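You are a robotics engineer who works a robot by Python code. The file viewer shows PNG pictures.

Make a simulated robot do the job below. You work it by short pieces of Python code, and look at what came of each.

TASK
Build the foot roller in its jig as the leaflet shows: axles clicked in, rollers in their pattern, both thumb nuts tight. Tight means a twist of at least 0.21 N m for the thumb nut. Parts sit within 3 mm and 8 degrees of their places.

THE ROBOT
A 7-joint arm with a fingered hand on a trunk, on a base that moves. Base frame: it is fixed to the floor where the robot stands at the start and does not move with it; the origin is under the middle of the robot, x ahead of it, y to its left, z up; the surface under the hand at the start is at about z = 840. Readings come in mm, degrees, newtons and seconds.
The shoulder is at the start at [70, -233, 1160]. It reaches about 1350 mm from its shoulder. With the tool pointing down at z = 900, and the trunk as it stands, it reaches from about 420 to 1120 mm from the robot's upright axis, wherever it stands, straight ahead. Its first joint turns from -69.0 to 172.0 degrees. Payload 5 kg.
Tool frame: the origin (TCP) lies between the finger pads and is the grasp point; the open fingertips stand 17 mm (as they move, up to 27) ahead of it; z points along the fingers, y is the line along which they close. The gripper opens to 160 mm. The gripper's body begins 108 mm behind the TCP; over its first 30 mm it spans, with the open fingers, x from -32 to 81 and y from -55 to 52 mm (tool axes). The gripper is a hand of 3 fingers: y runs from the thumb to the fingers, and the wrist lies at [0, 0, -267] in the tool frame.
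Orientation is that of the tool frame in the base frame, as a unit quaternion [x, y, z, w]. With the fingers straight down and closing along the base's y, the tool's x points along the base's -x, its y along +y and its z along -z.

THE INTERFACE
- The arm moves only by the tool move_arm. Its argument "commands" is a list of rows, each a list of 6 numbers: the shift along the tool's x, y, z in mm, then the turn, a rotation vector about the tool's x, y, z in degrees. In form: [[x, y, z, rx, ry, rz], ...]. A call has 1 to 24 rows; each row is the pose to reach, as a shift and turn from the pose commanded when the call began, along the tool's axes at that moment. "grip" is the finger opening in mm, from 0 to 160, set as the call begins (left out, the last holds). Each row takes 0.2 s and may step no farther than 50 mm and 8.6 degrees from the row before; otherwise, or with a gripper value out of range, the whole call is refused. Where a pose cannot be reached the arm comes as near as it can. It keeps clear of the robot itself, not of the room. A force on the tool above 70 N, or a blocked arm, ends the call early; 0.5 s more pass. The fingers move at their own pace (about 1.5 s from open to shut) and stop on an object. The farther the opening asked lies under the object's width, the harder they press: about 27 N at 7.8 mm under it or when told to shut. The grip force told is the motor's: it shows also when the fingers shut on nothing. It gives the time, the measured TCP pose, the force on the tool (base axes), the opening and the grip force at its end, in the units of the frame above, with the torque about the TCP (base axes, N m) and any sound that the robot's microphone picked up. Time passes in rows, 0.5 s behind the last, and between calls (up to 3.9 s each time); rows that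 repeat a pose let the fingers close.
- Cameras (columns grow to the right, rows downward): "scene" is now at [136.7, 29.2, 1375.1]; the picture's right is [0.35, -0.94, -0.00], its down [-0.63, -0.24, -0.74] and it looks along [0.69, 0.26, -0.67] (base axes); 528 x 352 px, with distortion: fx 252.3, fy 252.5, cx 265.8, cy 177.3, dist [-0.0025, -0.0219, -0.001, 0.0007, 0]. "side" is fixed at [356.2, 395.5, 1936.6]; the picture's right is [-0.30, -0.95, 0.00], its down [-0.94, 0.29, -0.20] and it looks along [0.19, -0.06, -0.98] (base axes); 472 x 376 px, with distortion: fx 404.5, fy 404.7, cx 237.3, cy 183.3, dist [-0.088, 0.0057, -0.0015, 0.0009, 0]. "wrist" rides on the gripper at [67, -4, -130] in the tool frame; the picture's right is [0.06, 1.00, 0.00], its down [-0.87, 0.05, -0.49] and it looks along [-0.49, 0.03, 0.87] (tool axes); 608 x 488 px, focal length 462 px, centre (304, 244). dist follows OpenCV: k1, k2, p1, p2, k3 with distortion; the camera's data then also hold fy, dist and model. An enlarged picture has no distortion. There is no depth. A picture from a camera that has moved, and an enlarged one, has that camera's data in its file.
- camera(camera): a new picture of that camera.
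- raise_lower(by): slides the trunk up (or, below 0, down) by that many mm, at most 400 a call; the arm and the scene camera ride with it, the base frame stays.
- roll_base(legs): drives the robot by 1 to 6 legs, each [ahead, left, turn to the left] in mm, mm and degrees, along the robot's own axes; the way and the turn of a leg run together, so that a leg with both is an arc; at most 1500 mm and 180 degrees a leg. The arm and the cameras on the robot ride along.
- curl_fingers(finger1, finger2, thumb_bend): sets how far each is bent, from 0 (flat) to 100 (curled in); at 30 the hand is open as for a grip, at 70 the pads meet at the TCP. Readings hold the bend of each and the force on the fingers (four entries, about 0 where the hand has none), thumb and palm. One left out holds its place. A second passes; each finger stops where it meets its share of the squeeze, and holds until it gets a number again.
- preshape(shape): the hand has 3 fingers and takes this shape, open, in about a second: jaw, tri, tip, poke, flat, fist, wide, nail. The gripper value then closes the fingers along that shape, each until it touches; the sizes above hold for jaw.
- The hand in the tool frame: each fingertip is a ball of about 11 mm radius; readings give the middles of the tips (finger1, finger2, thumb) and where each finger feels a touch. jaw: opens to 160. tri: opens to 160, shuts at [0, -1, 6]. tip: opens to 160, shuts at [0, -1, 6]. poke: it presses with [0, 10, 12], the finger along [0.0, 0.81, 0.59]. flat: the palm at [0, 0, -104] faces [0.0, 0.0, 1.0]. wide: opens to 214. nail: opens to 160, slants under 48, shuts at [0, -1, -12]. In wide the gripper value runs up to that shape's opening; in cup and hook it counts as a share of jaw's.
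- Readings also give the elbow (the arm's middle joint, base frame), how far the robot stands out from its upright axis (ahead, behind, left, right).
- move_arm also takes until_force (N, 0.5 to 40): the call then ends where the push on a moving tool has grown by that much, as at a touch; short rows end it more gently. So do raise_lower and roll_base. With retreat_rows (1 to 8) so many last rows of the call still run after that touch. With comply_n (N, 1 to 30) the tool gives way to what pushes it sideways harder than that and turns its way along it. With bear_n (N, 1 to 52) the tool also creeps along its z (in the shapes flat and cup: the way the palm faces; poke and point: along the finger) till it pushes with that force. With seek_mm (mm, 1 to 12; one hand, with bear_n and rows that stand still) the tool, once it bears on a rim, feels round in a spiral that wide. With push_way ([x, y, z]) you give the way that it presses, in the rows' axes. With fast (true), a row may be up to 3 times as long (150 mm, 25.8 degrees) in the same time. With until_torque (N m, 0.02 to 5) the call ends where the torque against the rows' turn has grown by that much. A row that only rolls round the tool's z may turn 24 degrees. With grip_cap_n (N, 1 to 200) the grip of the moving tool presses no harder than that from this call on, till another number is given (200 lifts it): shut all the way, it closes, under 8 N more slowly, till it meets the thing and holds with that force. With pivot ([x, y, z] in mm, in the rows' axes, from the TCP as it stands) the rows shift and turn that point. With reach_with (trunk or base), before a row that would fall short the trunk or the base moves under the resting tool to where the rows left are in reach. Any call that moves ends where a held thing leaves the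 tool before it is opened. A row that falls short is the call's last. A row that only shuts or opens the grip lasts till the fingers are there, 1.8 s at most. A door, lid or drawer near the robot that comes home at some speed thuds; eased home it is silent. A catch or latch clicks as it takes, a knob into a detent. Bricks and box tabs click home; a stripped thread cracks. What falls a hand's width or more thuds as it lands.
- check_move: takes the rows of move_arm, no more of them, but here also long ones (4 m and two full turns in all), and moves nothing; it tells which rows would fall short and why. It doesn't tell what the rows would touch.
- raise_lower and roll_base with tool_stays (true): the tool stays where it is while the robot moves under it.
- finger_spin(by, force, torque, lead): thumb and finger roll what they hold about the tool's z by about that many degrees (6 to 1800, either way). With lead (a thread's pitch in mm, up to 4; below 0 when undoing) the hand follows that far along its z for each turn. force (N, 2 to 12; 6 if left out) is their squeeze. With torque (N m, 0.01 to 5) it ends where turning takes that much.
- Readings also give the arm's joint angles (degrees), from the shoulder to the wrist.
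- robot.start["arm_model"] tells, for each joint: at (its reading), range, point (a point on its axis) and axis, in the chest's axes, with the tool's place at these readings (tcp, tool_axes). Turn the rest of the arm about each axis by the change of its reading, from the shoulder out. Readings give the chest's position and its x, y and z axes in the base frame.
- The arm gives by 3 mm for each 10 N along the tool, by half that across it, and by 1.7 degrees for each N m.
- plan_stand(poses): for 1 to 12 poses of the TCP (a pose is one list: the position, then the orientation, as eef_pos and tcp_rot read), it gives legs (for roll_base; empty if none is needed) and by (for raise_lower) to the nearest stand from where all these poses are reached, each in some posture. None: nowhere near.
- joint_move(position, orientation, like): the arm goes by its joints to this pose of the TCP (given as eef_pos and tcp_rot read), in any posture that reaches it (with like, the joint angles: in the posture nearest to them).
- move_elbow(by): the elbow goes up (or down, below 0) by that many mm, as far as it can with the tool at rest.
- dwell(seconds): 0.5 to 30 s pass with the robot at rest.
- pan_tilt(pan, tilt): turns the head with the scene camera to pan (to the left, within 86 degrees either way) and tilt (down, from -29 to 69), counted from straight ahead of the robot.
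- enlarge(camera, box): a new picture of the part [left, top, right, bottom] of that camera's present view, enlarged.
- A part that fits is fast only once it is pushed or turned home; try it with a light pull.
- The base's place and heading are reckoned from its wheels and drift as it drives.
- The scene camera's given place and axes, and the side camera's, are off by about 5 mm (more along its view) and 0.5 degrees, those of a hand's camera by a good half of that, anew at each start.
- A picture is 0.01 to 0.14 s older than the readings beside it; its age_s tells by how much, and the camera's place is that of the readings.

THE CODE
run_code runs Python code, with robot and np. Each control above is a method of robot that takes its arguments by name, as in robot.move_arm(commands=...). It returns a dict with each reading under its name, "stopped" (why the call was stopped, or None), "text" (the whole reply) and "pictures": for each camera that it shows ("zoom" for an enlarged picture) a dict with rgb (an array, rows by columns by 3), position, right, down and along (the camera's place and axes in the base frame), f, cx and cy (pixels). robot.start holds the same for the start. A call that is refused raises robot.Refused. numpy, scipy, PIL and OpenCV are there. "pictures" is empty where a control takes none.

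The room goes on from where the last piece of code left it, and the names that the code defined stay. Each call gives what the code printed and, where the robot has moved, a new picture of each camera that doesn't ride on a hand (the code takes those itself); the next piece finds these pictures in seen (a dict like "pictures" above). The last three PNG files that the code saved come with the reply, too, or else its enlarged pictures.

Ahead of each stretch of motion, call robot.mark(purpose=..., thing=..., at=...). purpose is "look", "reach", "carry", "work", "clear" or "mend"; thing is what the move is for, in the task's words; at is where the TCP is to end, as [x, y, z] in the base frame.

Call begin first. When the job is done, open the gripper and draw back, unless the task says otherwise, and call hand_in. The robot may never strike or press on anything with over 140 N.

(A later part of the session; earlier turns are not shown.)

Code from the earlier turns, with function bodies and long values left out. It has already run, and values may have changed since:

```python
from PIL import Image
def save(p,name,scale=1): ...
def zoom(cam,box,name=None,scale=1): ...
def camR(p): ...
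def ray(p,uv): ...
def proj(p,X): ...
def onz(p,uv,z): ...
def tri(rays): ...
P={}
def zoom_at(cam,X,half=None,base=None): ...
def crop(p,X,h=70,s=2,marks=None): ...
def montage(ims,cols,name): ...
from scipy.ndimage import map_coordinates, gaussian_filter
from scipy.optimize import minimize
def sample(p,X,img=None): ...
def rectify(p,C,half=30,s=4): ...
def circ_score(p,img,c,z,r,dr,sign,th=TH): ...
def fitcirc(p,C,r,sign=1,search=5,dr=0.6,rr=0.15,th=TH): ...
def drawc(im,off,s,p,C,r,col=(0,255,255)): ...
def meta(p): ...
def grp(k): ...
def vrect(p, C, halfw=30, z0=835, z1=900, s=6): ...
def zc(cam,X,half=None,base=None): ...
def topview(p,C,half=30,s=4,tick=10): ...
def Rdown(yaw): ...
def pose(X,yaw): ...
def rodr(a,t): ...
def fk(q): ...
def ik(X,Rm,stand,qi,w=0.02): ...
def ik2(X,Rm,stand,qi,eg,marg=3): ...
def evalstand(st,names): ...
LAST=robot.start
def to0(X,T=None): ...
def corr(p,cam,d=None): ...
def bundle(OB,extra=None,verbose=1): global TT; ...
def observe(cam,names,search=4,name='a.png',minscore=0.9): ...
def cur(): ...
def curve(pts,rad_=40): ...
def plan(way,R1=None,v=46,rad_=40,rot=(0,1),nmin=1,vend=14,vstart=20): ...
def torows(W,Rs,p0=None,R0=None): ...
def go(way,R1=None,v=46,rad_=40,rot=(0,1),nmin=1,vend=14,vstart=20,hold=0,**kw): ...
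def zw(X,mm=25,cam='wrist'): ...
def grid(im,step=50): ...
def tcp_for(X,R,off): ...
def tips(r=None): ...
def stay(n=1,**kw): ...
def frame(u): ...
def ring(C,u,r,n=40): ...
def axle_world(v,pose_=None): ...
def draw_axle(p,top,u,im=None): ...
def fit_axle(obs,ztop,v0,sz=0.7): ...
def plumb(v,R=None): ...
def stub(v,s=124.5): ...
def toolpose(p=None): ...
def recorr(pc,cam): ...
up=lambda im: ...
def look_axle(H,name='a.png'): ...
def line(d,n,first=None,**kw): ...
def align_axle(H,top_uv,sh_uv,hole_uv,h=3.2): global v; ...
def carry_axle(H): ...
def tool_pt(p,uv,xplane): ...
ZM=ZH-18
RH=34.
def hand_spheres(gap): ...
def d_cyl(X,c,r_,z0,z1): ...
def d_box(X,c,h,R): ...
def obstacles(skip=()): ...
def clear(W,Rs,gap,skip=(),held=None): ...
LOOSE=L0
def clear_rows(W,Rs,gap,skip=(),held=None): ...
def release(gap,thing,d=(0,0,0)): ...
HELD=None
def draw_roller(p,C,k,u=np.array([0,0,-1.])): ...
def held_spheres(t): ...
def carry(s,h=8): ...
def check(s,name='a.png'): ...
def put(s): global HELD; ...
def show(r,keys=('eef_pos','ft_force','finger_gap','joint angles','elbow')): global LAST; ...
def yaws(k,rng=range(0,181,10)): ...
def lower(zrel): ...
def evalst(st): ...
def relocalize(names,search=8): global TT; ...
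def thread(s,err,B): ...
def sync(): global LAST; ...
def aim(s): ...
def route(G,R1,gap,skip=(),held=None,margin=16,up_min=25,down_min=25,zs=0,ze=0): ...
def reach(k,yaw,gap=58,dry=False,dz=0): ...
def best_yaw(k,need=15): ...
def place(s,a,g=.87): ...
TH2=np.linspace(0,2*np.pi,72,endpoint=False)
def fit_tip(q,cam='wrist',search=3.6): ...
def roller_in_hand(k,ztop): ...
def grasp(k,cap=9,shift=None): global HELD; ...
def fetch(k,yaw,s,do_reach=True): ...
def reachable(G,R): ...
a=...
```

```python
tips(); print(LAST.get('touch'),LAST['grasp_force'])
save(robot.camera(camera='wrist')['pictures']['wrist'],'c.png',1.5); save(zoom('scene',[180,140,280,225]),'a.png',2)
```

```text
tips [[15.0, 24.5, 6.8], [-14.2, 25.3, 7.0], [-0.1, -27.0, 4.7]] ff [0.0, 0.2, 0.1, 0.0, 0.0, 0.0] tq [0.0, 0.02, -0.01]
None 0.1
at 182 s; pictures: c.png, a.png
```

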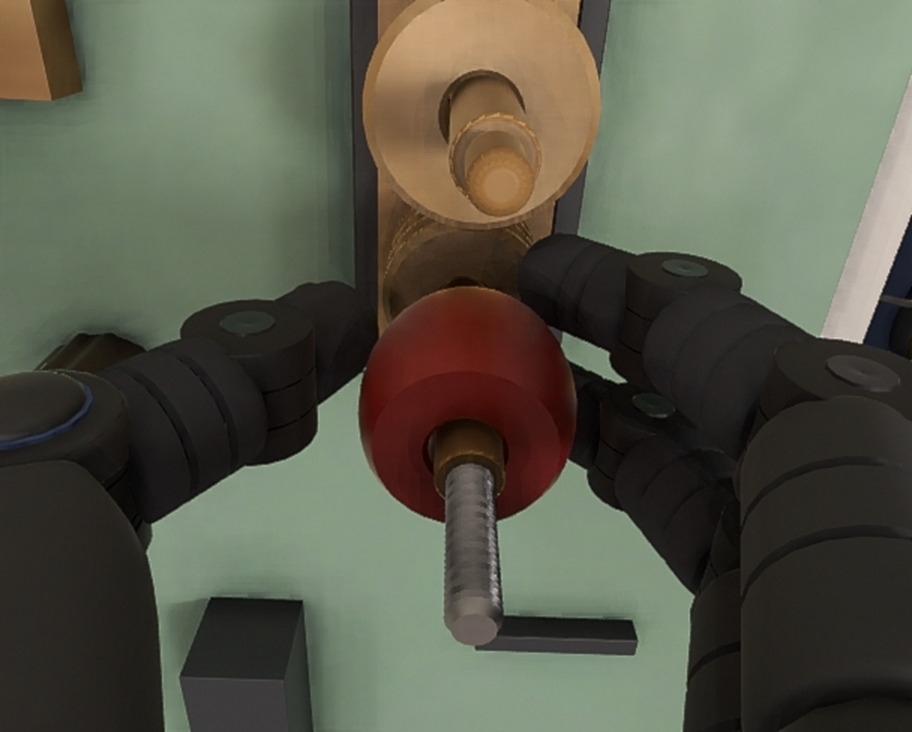

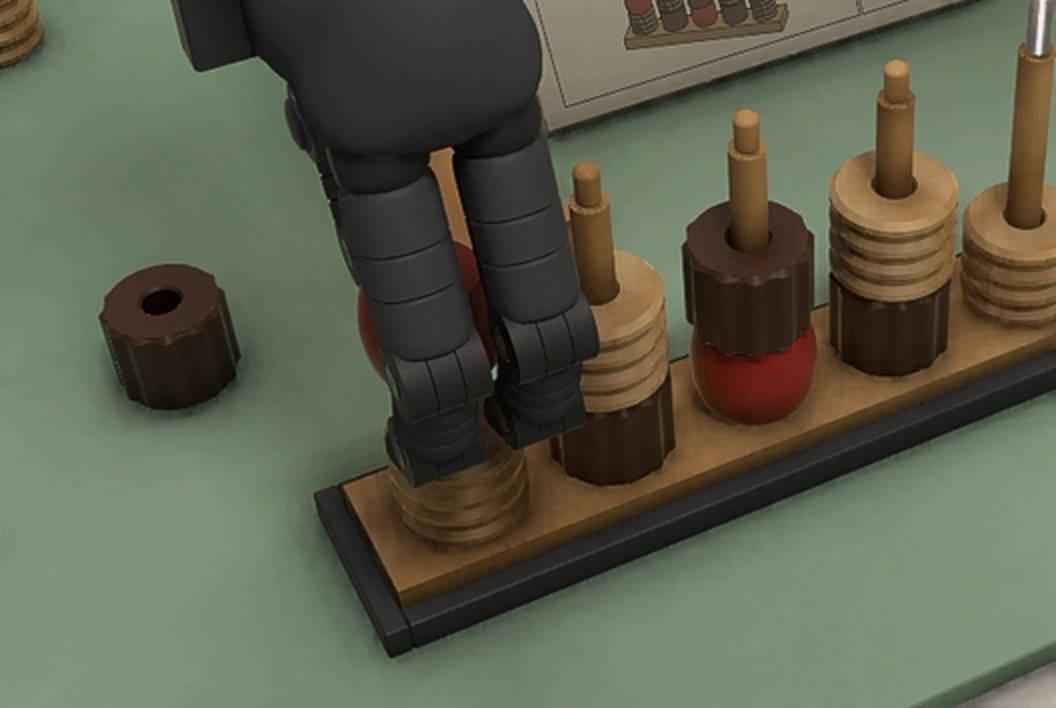

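```python
put('P0'); print(LAST.get('heard'))
save(robot.camera(camera='wrist')['pictures']['wrist'],'c.png',1.5); save(zoom('scene',[180,140,280,225]),'a.png',2)
```

```text
t=183.1  rpy [ 0.1 -0.1 91.1] ft_force=[-0.8, 0.0, -0.4] finger_gap=54.9 {'mean force': [0.14, 0.28, -0.22]}
None
at 183 s; pictures: scene, side, c.png, a.png
```

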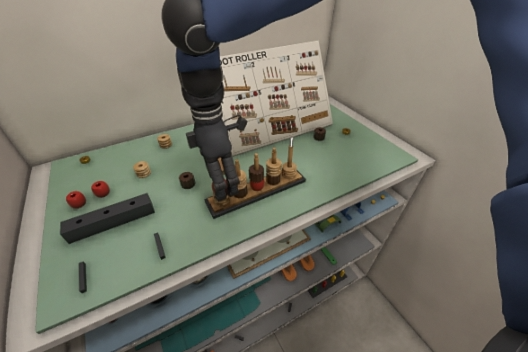

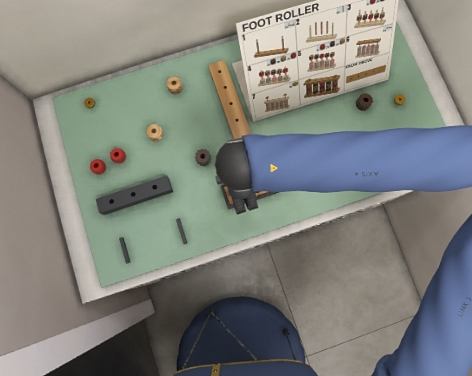

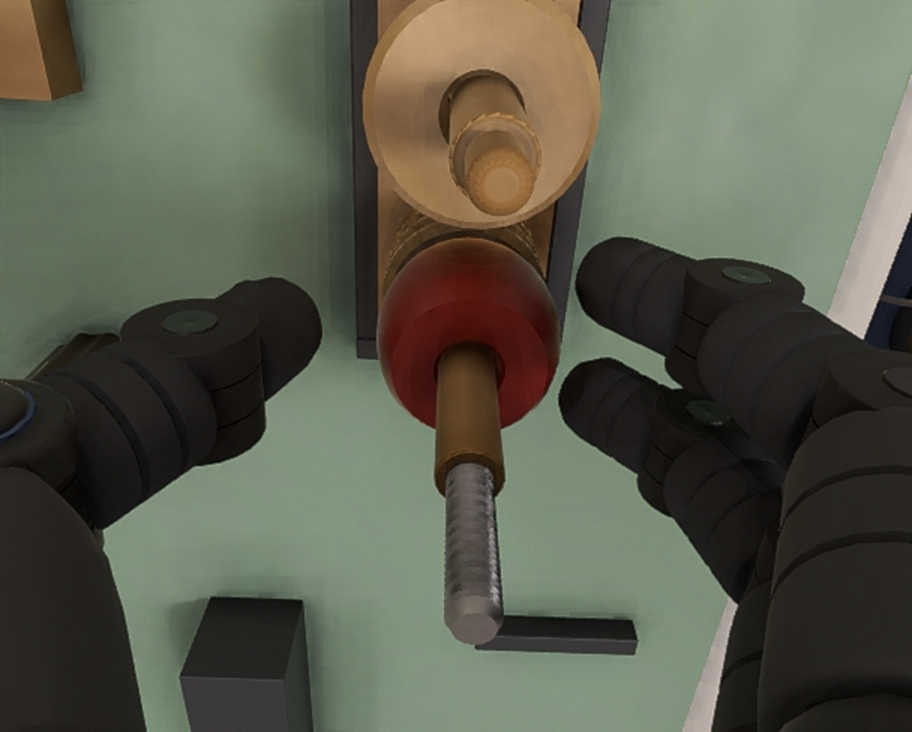

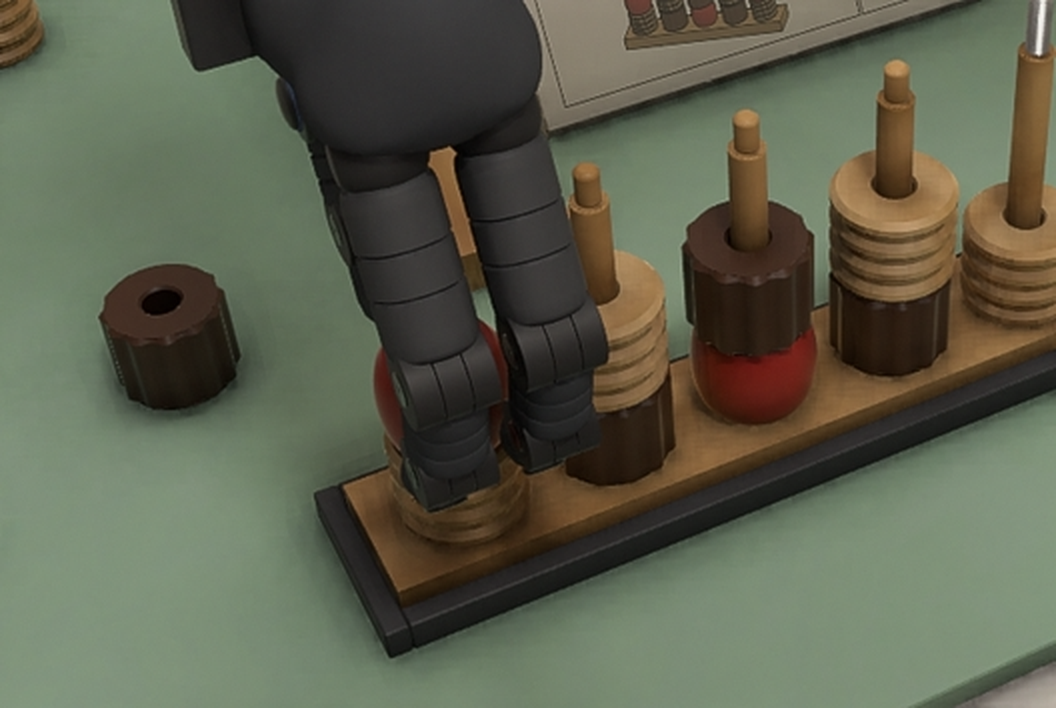

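```python
def grasp(k,cap=10,shift=None):
    global HELD
    z1=cur()[0][2]; e1=LAST.get('eef_raw',cur()[0])[2]
    r=stay(1,grip=20,grip_cap_n=cap) if shift is None else show(robot.move_arm(commands=[[shift[0],shift[1],0,0,0,0]]*5,grip=20,grip_cap_n=cap))
    e2=r['eef_pos'][2]; sync(); tips()
    ztop=np.mean([z1,e1,e2,cur()[0][2]])-(ZM+RH); t,p,C,s=roller_in_hand(k,ztop); print('in hand',t,round(s,2))
    HELD=dict(k=k,top=t,im0=draw_roller(p,C,k)); LOOSE.remove(k); return r
yw=best_yaw('R3',18); a=None
if reachable(np.r_[P['R3'][:2],875],Rdown(yw)): a=fetch('R3',yw,'P4'); tips()
```

```text
yaw R3 (90, (20.6, 'R4'))
every row is in reach
route [[545.0, 334.0, 1060.0], [737.0, 620.0, 930.0], [737.0, 620.0, 875.0]] [70. 33.] ends 6 9
t=186.9  rpy [ 0.1 -0.1 91.1] eef_pos=[735.3, 617.7, 874.3] ft_force=[0.6, -0.1, -0.3] finger_gap=56.8 joint angles=[114.7, -10.1, -116.0, 79.9, -63.9, 28.9, -12.4] elbow=[489.7, 277.4, 1372.3] 
off [-2.43 -3.58 -0.32]
before closing [ -4.12   1.38 -10.32] 1.79
t=188.0  rpy [ 0.2 -0.  91.1] eef_pos=[736.3, 622.3, 875.5] ft_force=[0.4, 0.8, 0.1] finger_gap=33.0 joint angles=[115.1, -10.7, -116.7, 79.7, -63.0, 29.6, -11.9] elbow=[490.9, 285.4, 1374.4] {'mean force': [-0.21, -0.27, 0.23]}
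   tips [[14.7, 25.8, 5.6], [-15.2, 26.1, 6.0], [0.0, -27.5, 3.9]] ff [4.7, 4.0, 0.0, 0.1, 8.3, 0.0] tq [0.02, -0.02, 0.02]
in hand [ -0.19   2.55 -10.09] 1.69
route [[735.0, 623.0, 920.0], [548.0, 125.0, 1064.0], [548.0, 125.0, 1034.0]] [27. 24.] ends 16 4
t=192.2  rpy [ 0.1 -0.1 91.1] eef_pos=[553.2, 127.8, 1034.4] ft_force=[0.9, 0.3, -0.3] finger_gap=32.3 joint angles=[137.5, 39.2, -125.1, 116.6, -72.5, 30.3, -32.6] elbow=[214.3, -135.3, 1481.3] 
off [3.19 2.97 0.49] [-1.89  0.14  0.41]
in hand [ -0.02   2.25 -10.09] 1.72 bottom-tip [3.4  2.88 8.5 ]
tip H1 [-0.44  1.11  0.  ] 0.39 err [3.84 1.77]
   tips [[14.7, 25.8, 5.6], [-15.2, 26.1, 6.0], [0.0, -27.5, 3.9]] ff [4.9, 4.3, 0.0, 0.1, 8.7, 0.0] tq [-0.01, 0.0, -0.01]
at 192 s; pictures: scene, side, a.png, b.png
```

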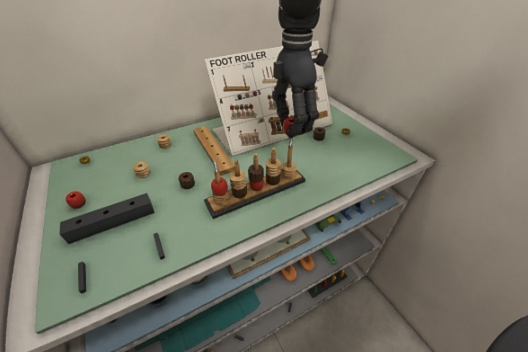

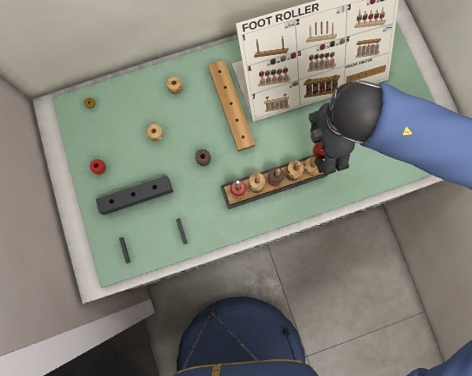

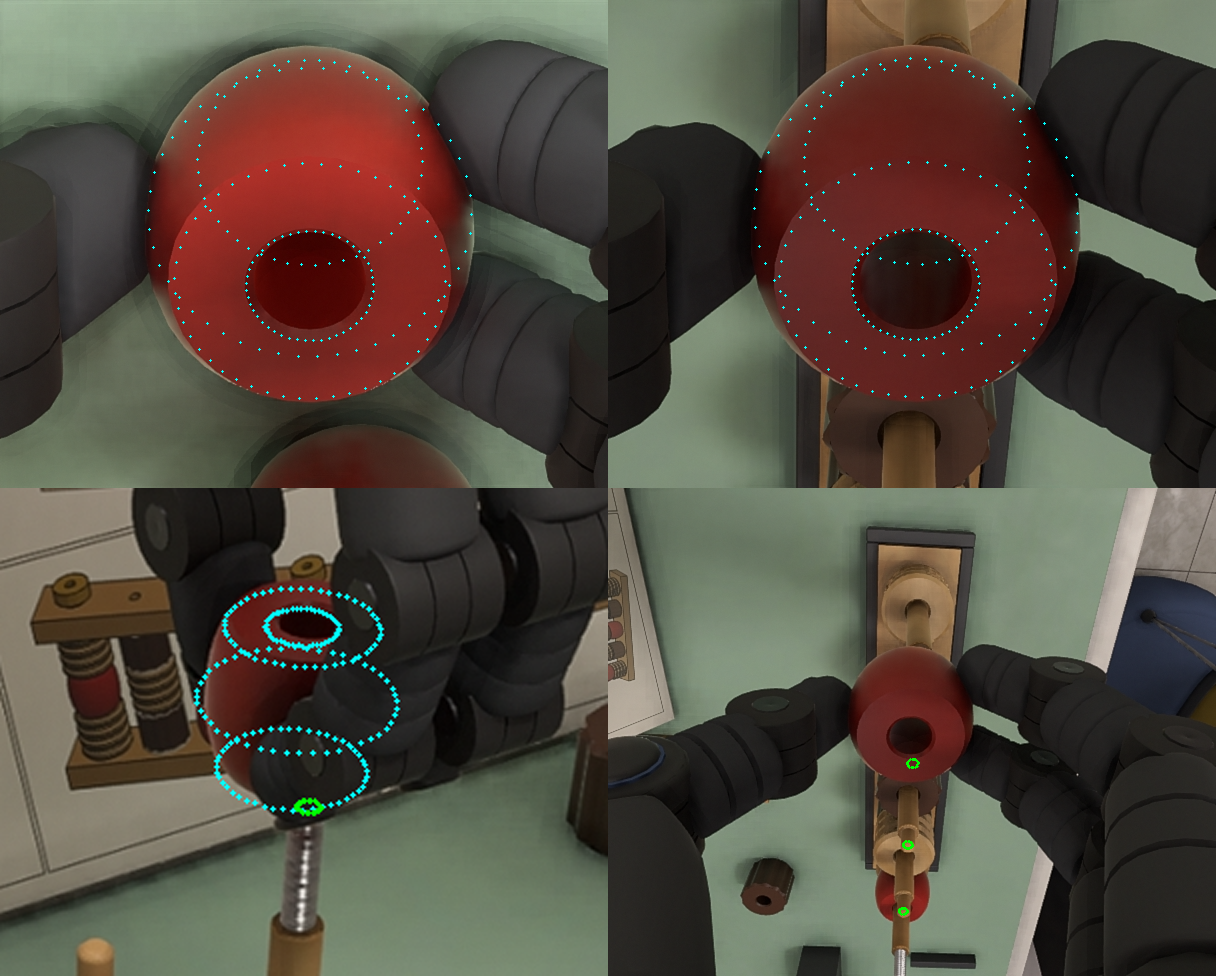

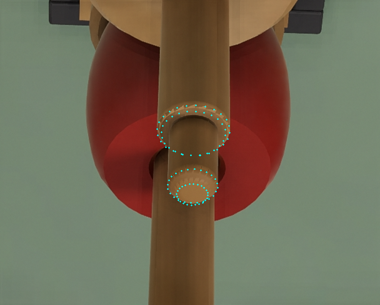

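```python
if place('P4',(np.array([3.8,1.4]),a[1]),g=.95):
    yw=best_yaw('D3',20); a=None
    if reachable(np.r_[P['D3'][:2],881],Rdown(yw)): a=fetch('D3',yw,'H3')
```

```text
t=194.9 STOP stopped in row 10: the force on the tool changed by as much as was asked; the commanded pose now lies on the row's line, as far along as the tool got rpy [ 0.1 -0.1 91.1] eef_pos=[547.9, 124.3, 993.6] ft_force=[0.2, 0.8, 0.6] finger_gap=31.6 {'stopped in row 10': "the force on the tool changed by as much as was asked; the commanded pose now lies on the row's line, as far along as the tool got"}
NOT DOWN
at 195 s; pictures: scene, side
```

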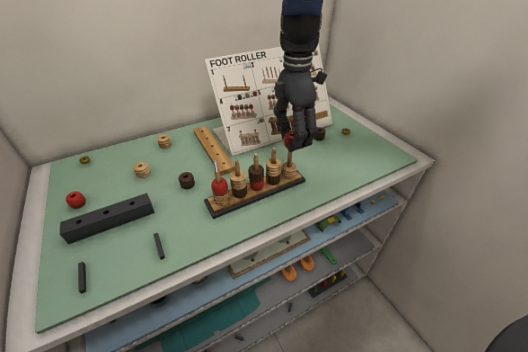

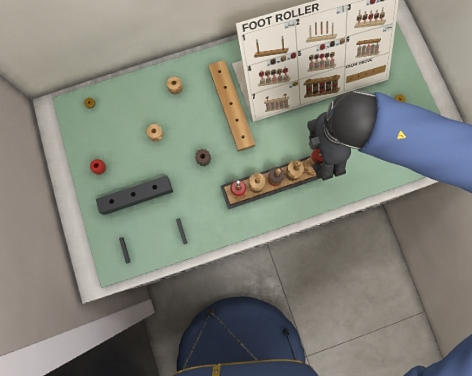

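```python
B=check('P4'); tips()
p0,R0=cur(); p=corr(zw(p0+[0,0,8],20),'wrist'); im=grid(p['rgb']); drawc(im,(0,0),1,p,P['P4'],3); Image.fromarray(im).save('b.png')
d,s_,im=fit_tip('P4'); print(d,s_, 'top of roller - post',p0+R0.apply(HELD['now'])-P['P4']-d); Image.fromarray(im).save('c.png')
```

```text
in hand [ -0.6    1.57 -10.09] 1.59 bottom-tip [  1.2   -0.44 -32.06]
   tips [[15.2, 24.8, 6.1], [-14.6, 25.2, 5.3], [0.0, -27.5, 3.9]] ff [4.7, 4.6, 0.0, 0.1, 7.8, 0.1] tq [-0.02, 0.01, -0.01]
[ 1.6  -0.32  0.  ] 0.3535021643250915 top of roller - post [-0.31 -0.19  1.94]
at 195 s; pictures: a.png, b.png, c.png
```

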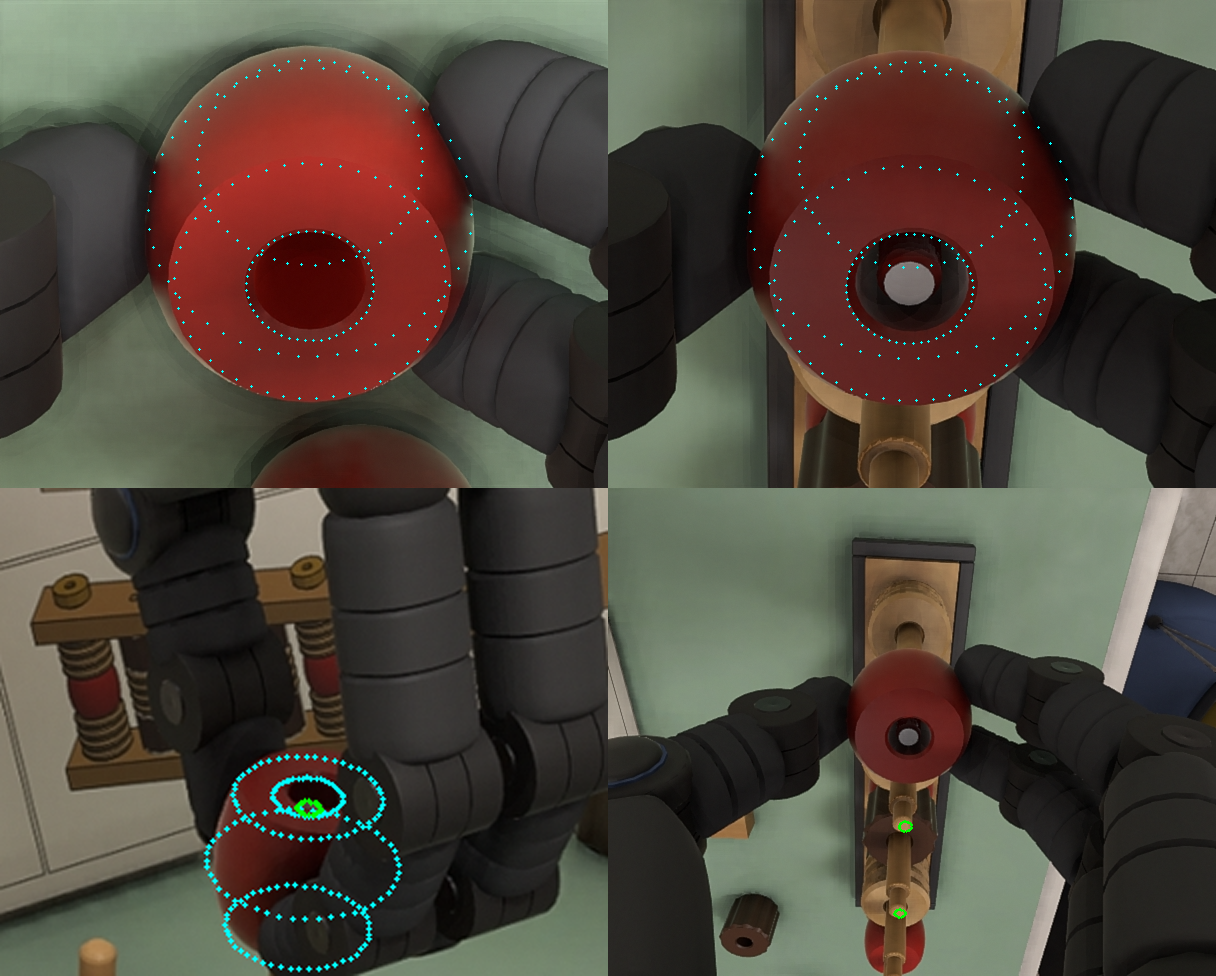

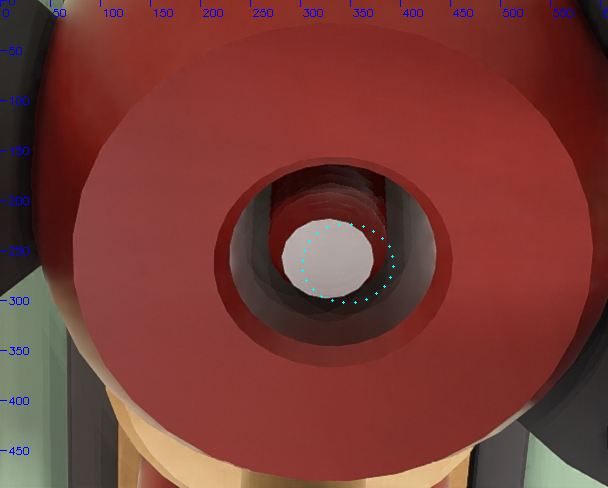

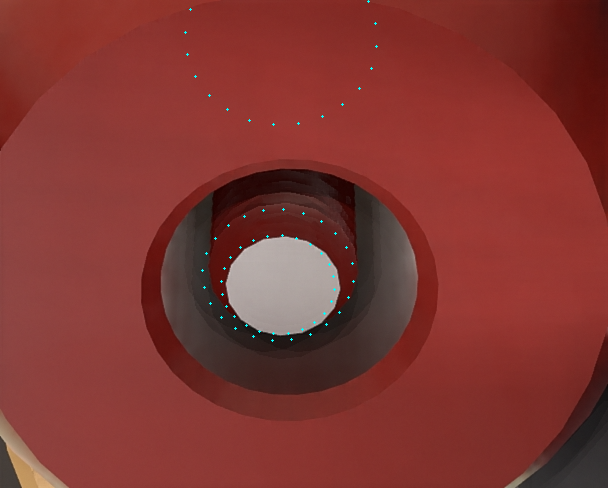

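```python
z0=cur()[0][2]
r=line([0,0,-12],5,first=[.9,.2,0],until_force=5.5); sync(); print(cur()[0][2]-z0); tips()
B=check('P4')
```

```text
t=196.2  rpy [ 0.2 -0.2 91.1] eef_pos=[549.3, 126.3, 983.3] ft_force=[-2.0, 0.8, 0.2] finger_gap=31.6 joint angles=[133.4, 40.3, -125.4, 118.6, -70.6, 25.5, -31.1] elbow=[230.7, -147.7, 1451.4] 
-10.519506761247499
   tips [[15.2, 24.8, 6.1], [-14.6, 25.2, 5.3], [-0.5, -26.2, 4.0]] ff [5.2, 5.2, 0.0, 0.1, 7.4, 0.0] tq [0.01, 0.04, -0.02]
in hand [ -0.77   1.65 -10.09] 1.46 bottom-tip [  1.35   0.45 -42.58]
at 196 s; pictures: scene, side, a.png
```

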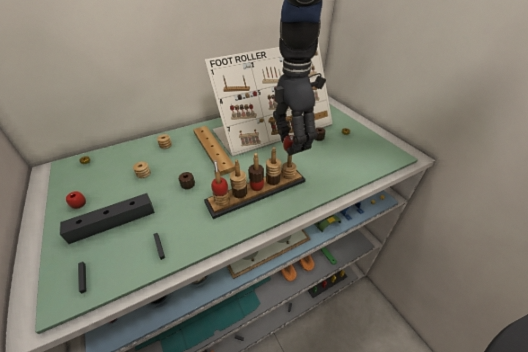

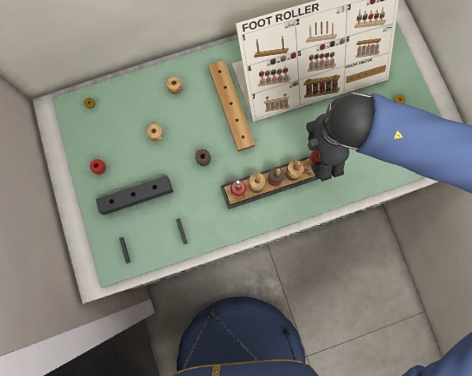

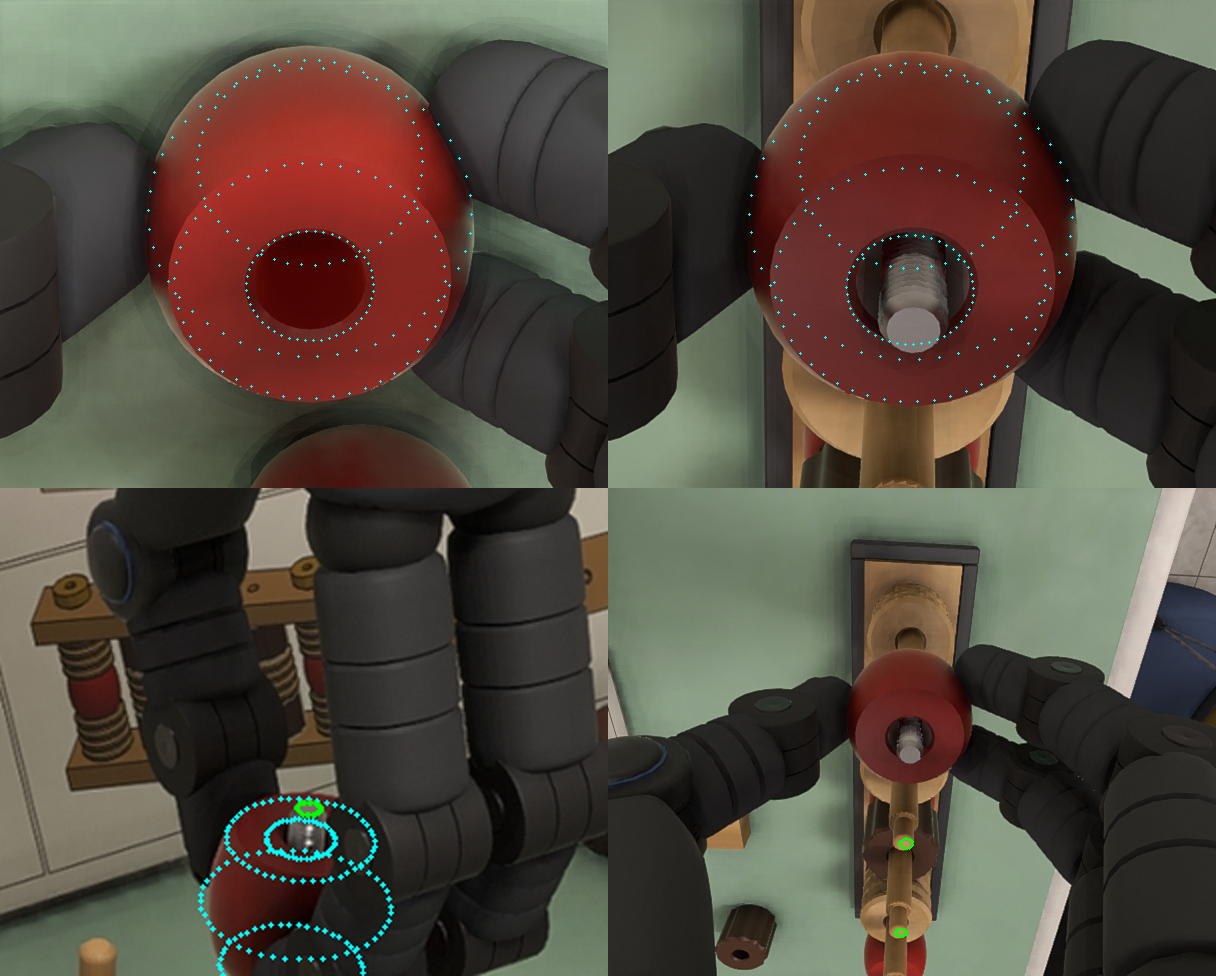

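```python
r=lower(930); tips(); a=None
if not r['stopped'] and abs(r['ft_force'][2])<4:
    put('P4')
    yw=best_yaw('D3',20)
    if reachable(np.r_[P['D3'][:2],881],Rdown(yw)): a=fetch('D3',yw,'H3')
```

```text
t=197.4  rpy [ 0.3 -0.  91.1] eef_pos=[550.5, 125.3, 928.3] ft_force=[-3.5, 2.1, 2.0] finger_gap=31.3 joint angles=[129.3, 40.4, -126.7, 119.5, -68.0, 20.7, -30.0] elbow=[247.2, -152.1, 1423.3] 
   tips [[15.2, 24.8, 6.1], [-14.6, 25.2, 5.3], [-0.5, -26.2, 4.0]] ff [5.8, 6.2, 0.0, 0.0, 6.9, 0.0] tq [-0.01, 0.05, 0.01]
t=199.5  rpy [ 0.1 -0.1 91.1] ft_force=[0.0, 0.3, 1.0] finger_gap=55.5 {'mean force': [-0.88, 0.12, 0.16]}
yaw D3 (160, (20.3, 'leaf'))
every row is in reach
route [[549.0, 125.0, 1045.0], [683.0, -85.0, 936.0], [683.0, -85.0, 881.0]] [70. 33.] ends 8 9
t=202.8  rpy [  0.1   0.  160.2] eef_pos=[683.8, -84.8, 884.0] ft_force=[0.7, -0.6, 0.7] finger_gap=57.4 joint angles=[121.2, 41.9, -132.2, 89.6, -70.0, 22.3, -129.4] elbow=[271.6, -173.8, 1363.2] 
off [ 0.8  -0.48  2.6 ]
before closing [ 1.35  1.06 -1.4 ] 2.04
t=204.0  rpy [ -0.    0.1 160.2] eef_pos=[683.9, -84.9, 883.8] ft_force=[0.0, -0.4, 0.1] finger_gap=34.4 joint angles=[121.2, 42.0, -132.2, 89.6, -69.9, 22.3, -129.3] elbow=[271.6, -173.8, 1363.2] {'mean force': [-0.05, -0.2, 0.09]}
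   tips [[15.4, 26.9, 6.3], [-14.9, 26.5, 6.2], [0.1, -27.4, 4.0]] ff [4.9, 3.8, 0.0, 0.0, 8.0, 0.0] tq [-0.02, -0.02, 0.02]
in hand [ 1.24  2.44 -1.2 ] 2.02
route [[683.0, -86.0, 943.0], [547.0, 178.0, 1085.0], [547.0, 178.0, 1025.0]] [42. 54.] ends 19 4
t=207.1  rpy [ 0.1  0.2 91.5] eef_pos=[546.2, 180.3, 1024.6] ft_force=[-1.3, 0.7, 0.3] finger_gap=33.2 joint angles=[135.1, 36.3, -121.3, 119.1, -71.1, 29.4, -26.1] elbow=[242.7, -118.0, 1478.9] 
off [-0.93  0.34  0.24] [-0.55 -1.49  0.73]
in hand [ 1.32  2.3  -1.2 ] 1.84 bottom-tip [-0.83  0.26  8.24]
tip P4 [-0.39 -0.57  0.  ] 0.49 err [-0.44  0.83]
at 207 s; pictures: scene, side, a.png, b.png
```

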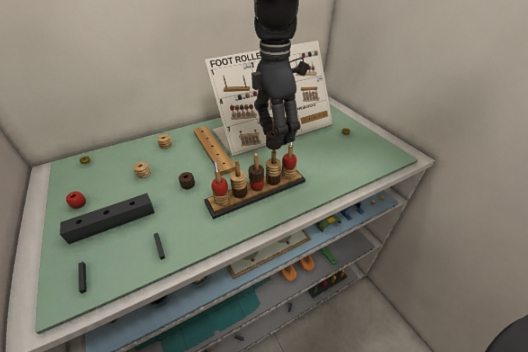

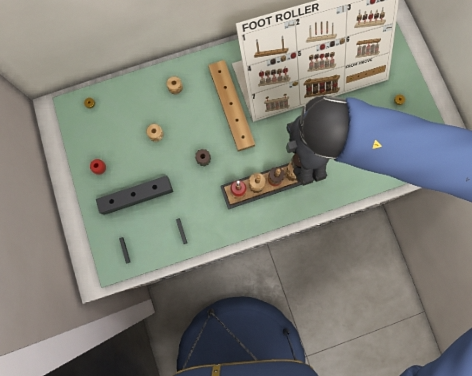

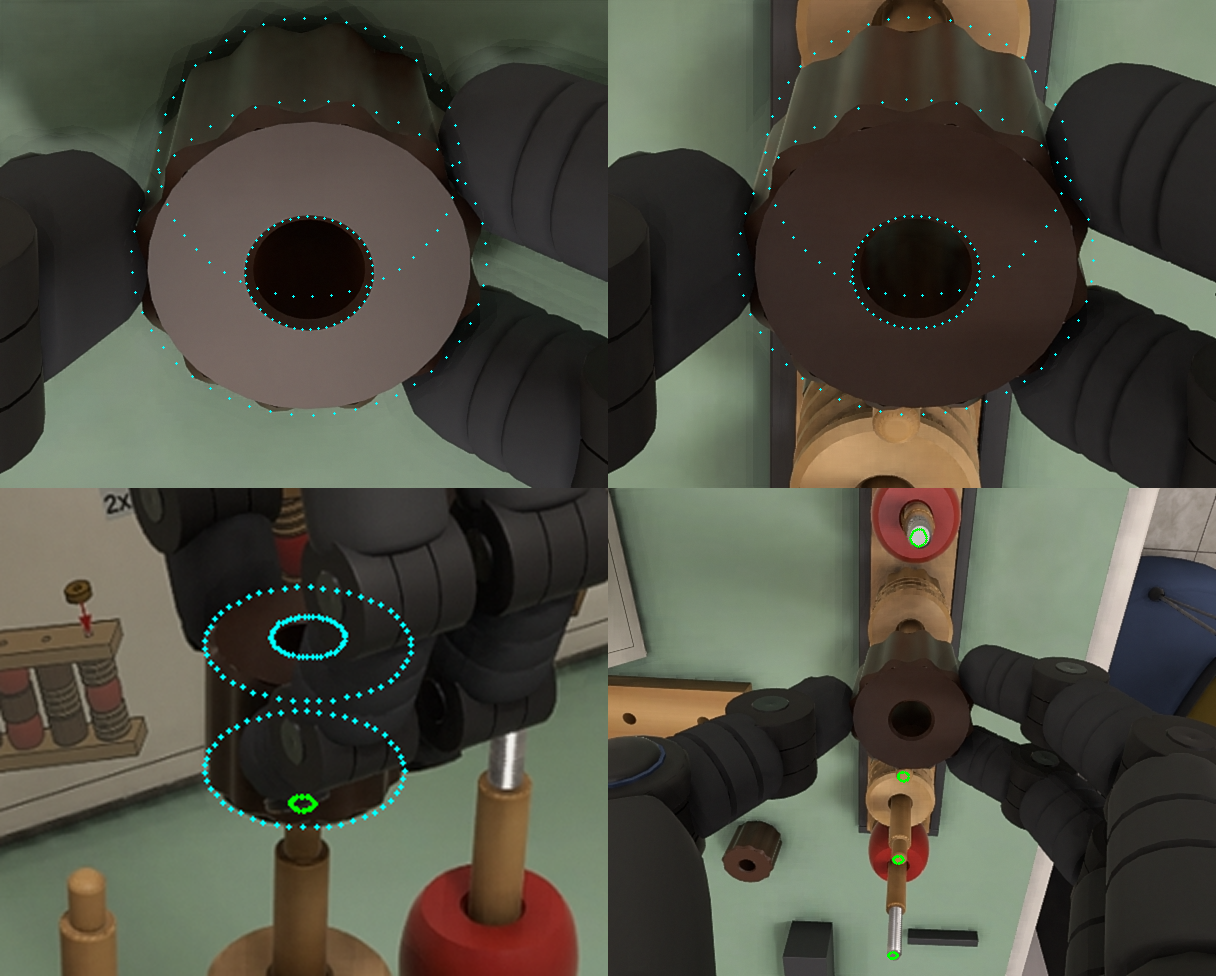

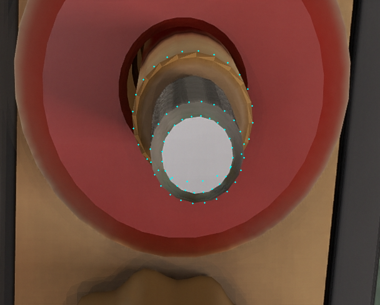

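```python
if place('H3',a):
    a=fetch('D5',best_yaw('D5',18),'H1')
```

```text
t=208.8  rpy [ 0.1  0.2 91.5] eef_pos=[547.4, 180.0, 996.7] ft_force=[-0.2, -0.1, -0.3] finger_gap=33.0 
t=209.5  rpy [ 0.1  0.1 91.5] eef_pos=[547.8, 181.5, 972.8] ft_force=[0.2, -0.4, 0.3] finger_gap=33.0 joint angles=[131.5, 36.5, -122.7, 120.5, -68.7, 24.8, -24.7] elbow=[261.8, -124.3, 1455.4] 
seat 969.6 at [546.91 180.09 973.38]
t=210.8  rpy [ 0.1  0.1 91.5] ft_force=[0.3, 0.8, -0.7] finger_gap=55.5 {'mean force': [0.08, 0.44, -0.23]}
yaw D5 (90, (31.2, 'jig'))
route [[547.0, 180.0, 1030.0], [661.0, 396.0, 1011.0], [661.0, 396.0, 881.0]] [47. 70.] ends 8 9
t=213.5  rpy [-0.2  0.2 91. ] eef_pos=[663.1, 396.7, 878.7] ft_force=[-0.2, 0.0, -0.5] finger_gap=57.4 joint angles=[118.3, 12.6, -118.2, 104.1, -62.7, 21.1, -13.5] elbow=[434.7, 63.1, 1403.2] 
off [ 1.3   0.82 -2.13]
before closing [-1.67  2.99 -6.13] 1.76
t=214.8  rpy [-0.2  0.1 91. ] eef_pos=[663.2, 396.6, 878.8] ft_force=[-0.1, 0.4, 0.3] finger_gap=32.2 joint angles=[118.3, 12.6, -118.2, 104.1, -62.7, 21.1, -13.5] elbow=[434.7, 63.1, 1403.2] {'mean force': [-0.12, -0.09, 0.34]}
   tips [[15.5, 25.7, 6.3], [-15.1, 28.1, 6.5], [0.5, -28.8, 4.9]] ff [3.0, 4.9, 0.0, 0.0, 8.0, 0.0] tq [0.0, 0.0, 0.03]
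in hand [-1.46  2.   -6.06] 1.81
route [[663.0, 397.0, 984.0], [543.0, 280.0, 1065.0], [543.0, 280.0, 1020.0]] [70. 39.] ends 36 4
t=217.3  rpy [ 0.1 -0.1 91.5] eef_pos=[543.7, 277.4, 1022.0] ft_force=[0.4, -0.5, -0.3] finger_gap=32.2 joint angles=[132.3, 29.2, -115.2, 120.3, -69.2, 29.8, -15.5] elbow=[297.7, -65.9, 1487.8] 
off [ 0.36 -2.22  1.2 ] [ 0.03  0.17 -0.56]
in hand [-1.48  2.41 -6.06] 1.9 bottom-tip [-0.16 -2.22  9.21]
tip H2 [0.83 0.55 0.  ] 0.44 err [-0.99 -2.77]
at 217 s; pictures: scene, side, a.png, b.png
```

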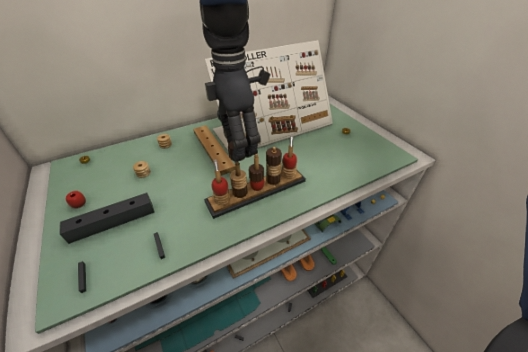

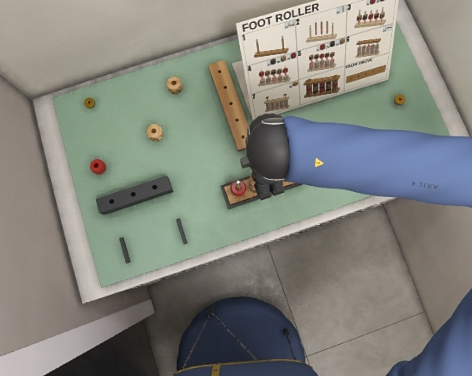

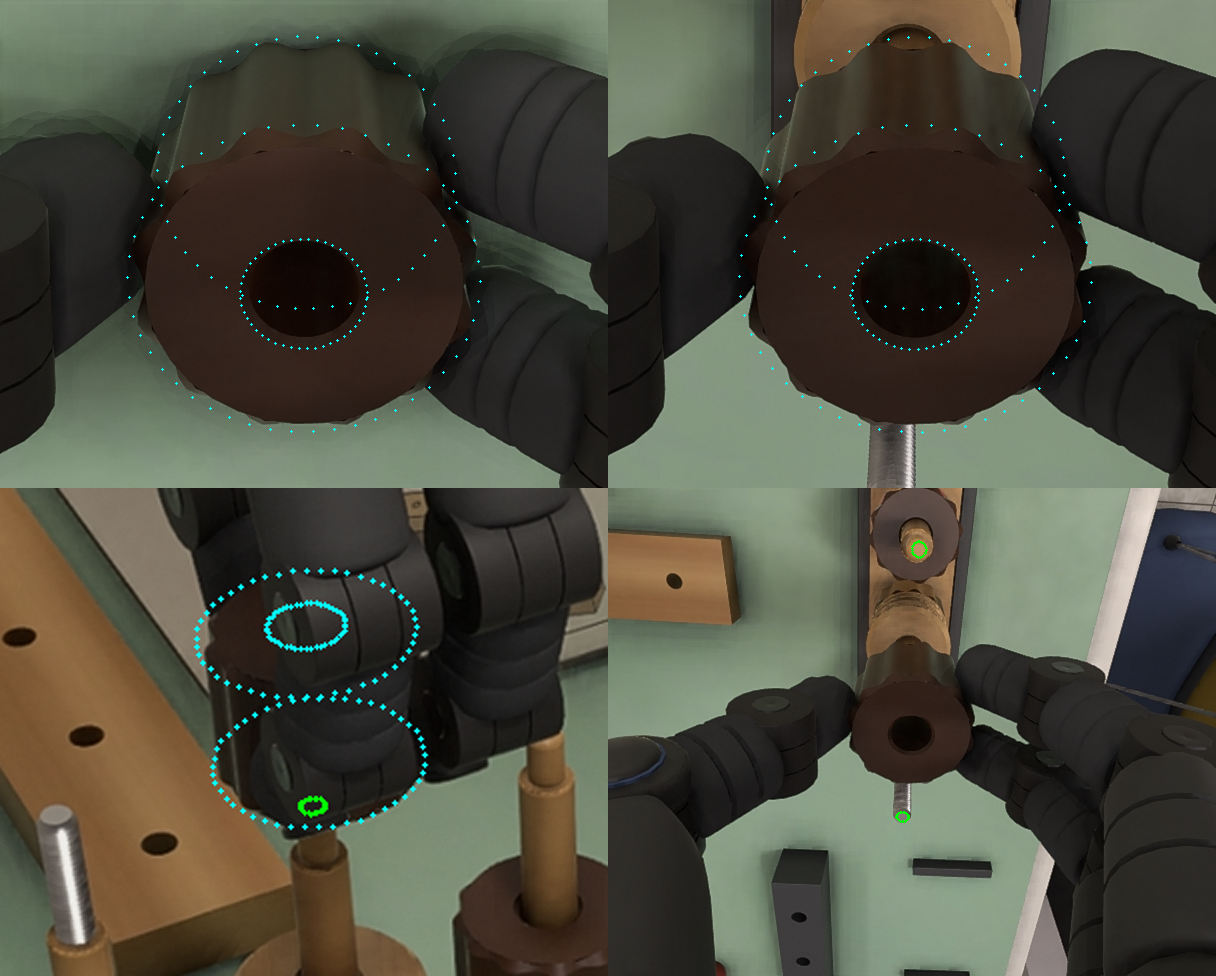

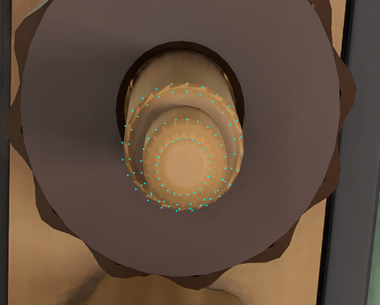

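```python
if place('H1',(np.array([-.8,-3.1]),a[1])):
    yw=best_yaw('R4',16); a=None
    if reachable(np.r_[P['R4'][:2],875],Rdown(yw)): a=fetch('R4',yw,'H2')
```

```text
t=219.4  rpy [ 0.2 -0.  91.5] eef_pos=[545.7, 280.9, 990.3] ft_force=[-0.5, 0.3, 0.2] finger_gap=32.4 
t=220.1  rpy [ 0.2 -0.  91.5] eef_pos=[545.4, 280.6, 967.7] ft_force=[-0.2, -0.3, -0.3] finger_gap=32.6 joint angles=[128.2, 28.6, -116.7, 121.6, -67.0, 24.6, -13.8] elbow=[318.0, -63.2, 1461.7] 
seat 964.7 at [544.01 280.58 967.39]
t=221.4  rpy [ 0.2 -0.  91.5] ft_force=[-0.1, -0.1, 0.6] finger_gap=55.3 {'mean force': [-0.41, 0.08, 0.15]}
yaw R4 (90, (19.4, 'rack'))
every row is in reach
route [[544.0, 280.0, 1060.0], [723.0, 682.0, 945.0], [723.0, 682.0, 875.0]] [70. 48.] ends 8 9
t=225.3  rpy [ 0.  0. 91.] eef_pos=[727.2, 681.1, 873.6] ft_force=[0.9, 0.3, 0.5] finger_gap=58.1 joint angles=[115.0, -15.8, -115.6, 75.9, -63.7, 30.7, -9.9] elbow=[487.0, 333.9, 1368.0] 
off [ 2.19 -1.09 -2.15]
before closing [ -0.81   6.21 -12.15] 1.81
t=226.5  rpy [ 0.  0. 91.] eef_pos=[727.1, 681.0, 873.5] ft_force=[0.1, 0.7, 1.0] finger_gap=33.4 joint angles=[115.0, -15.8, -115.6, 75.9, -63.7, 30.8, -9.9] elbow=[487.0, 333.9, 1368.0] {'mean force': [-0.06, 0.18, 0.44]}
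   tips [[15.0, 26.6, 6.5], [-14.0, 27.8, 5.9], [0.6, -27.3, 4.6]] ff [3.7, 4.0, 0.0, 0.0, 7.3, 0.0] tq [0.04, 0.03, 0.01]
in hand [ -1.45   3.13 -11.73] 1.86
route [[725.0, 680.0, 918.0], [546.0, 228.0, 1075.0], [546.0, 228.0, 1015.0]] [27. 54.] ends 27 4
t=230.8  rpy [ 0.  0. 91.] eef_pos=[546.2, 229.7, 1015.5] ft_force=[0.0, -0.1, -0.2] finger_gap=33.7 joint angles=[133.1, 32.9, -118.4, 120.3, -69.6, 28.8, -19.8] elbow=[273.1, -95.3, 1483.7] 
off [-1.46  1.93  0.99] [-1.77  0.03  0.06]
in hand [ -1.41   3.29 -11.73] 1.87 bottom-tip [-1.64  1.85  8.99]
tip H3 [-0.35  1.05  0.  ] 0.48 err [-1.29  0.8 ]
at 231 s; pictures: scene, side, a.png, b.png
```

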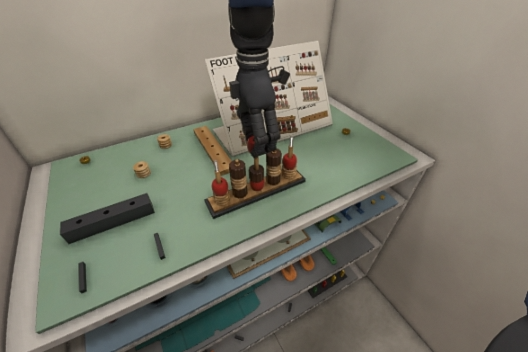

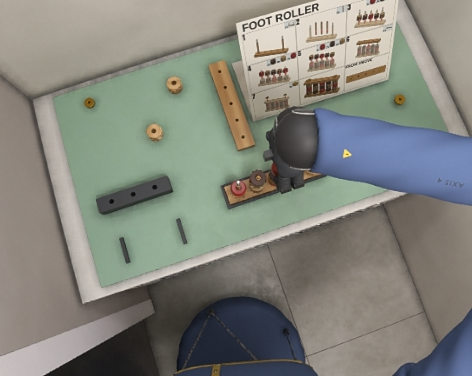

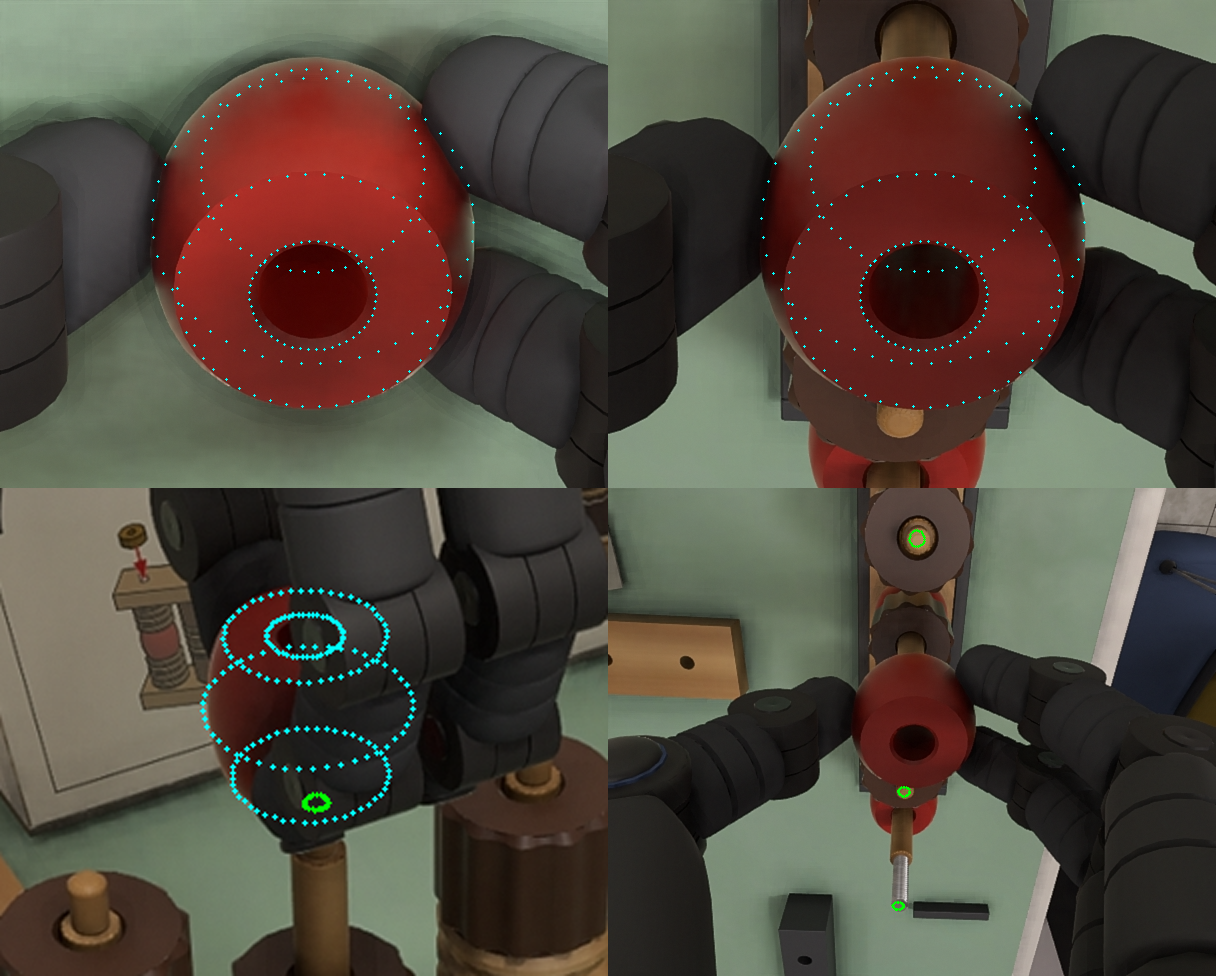

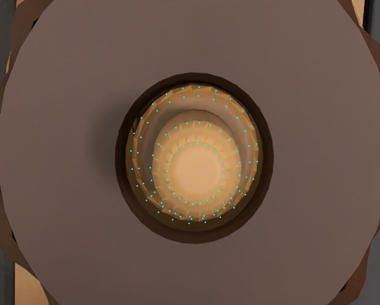

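```python
if place('H2',(np.array([-1.1,.8]),a[1])):
    yw=best_yaw('L6',18); a=None
    if reachable(np.r_[P['L6'][:2],881],Rdown(yw)): a=fetch('L6',yw,'P0')
```

```text
t=232.6 STOP stopped in row 6: the force on the tool changed by as much as was asked; the commanded pose now lies on the row's line, as far along as the tool got rpy [ 0.  0. 91.] eef_pos=[548.8, 227.5, 993.2] ft_force=[0.2, 0.4, 0.3] finger_gap=33.9 {'stopped in row 6': "the force on the tool changed by as much as was asked; the commanded pose now lies on the row's line, as far along as the tool got"}
NOT DOWN
at 233 s; pictures: scene, side
```

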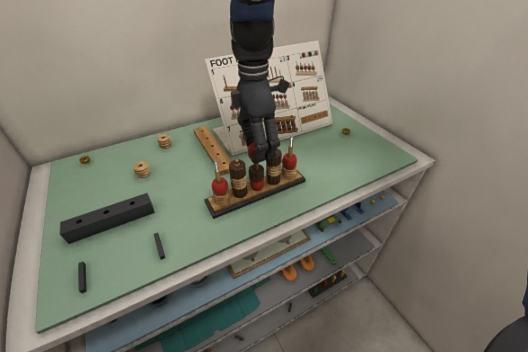

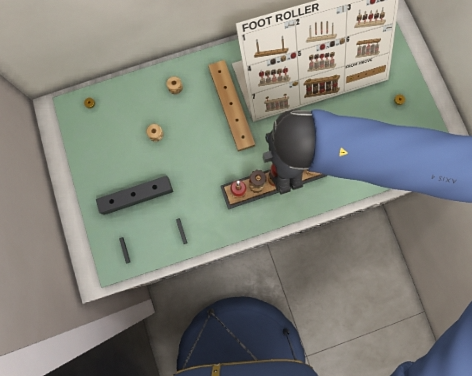

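```python
a=aim('H2'); tips()
```

```text
in hand [ -1.52   3.03 -11.73] 1.81 bottom-tip [  2.53   0.7  -12.35]
tip H3 [1.   1.42 0.  ] 0.49 err [ 1.53 -0.72]
   tips [[15.0, 26.6, 6.5], [-14.4, 27.2, 4.6], [0.4, -25.8, 3.1]] ff [4.9, 5.4, 0.0, 0.0, 8.7, 0.0] tq [0.02, 0.02, 0.0]
at 233 s; pictures: a.png, b.png
```

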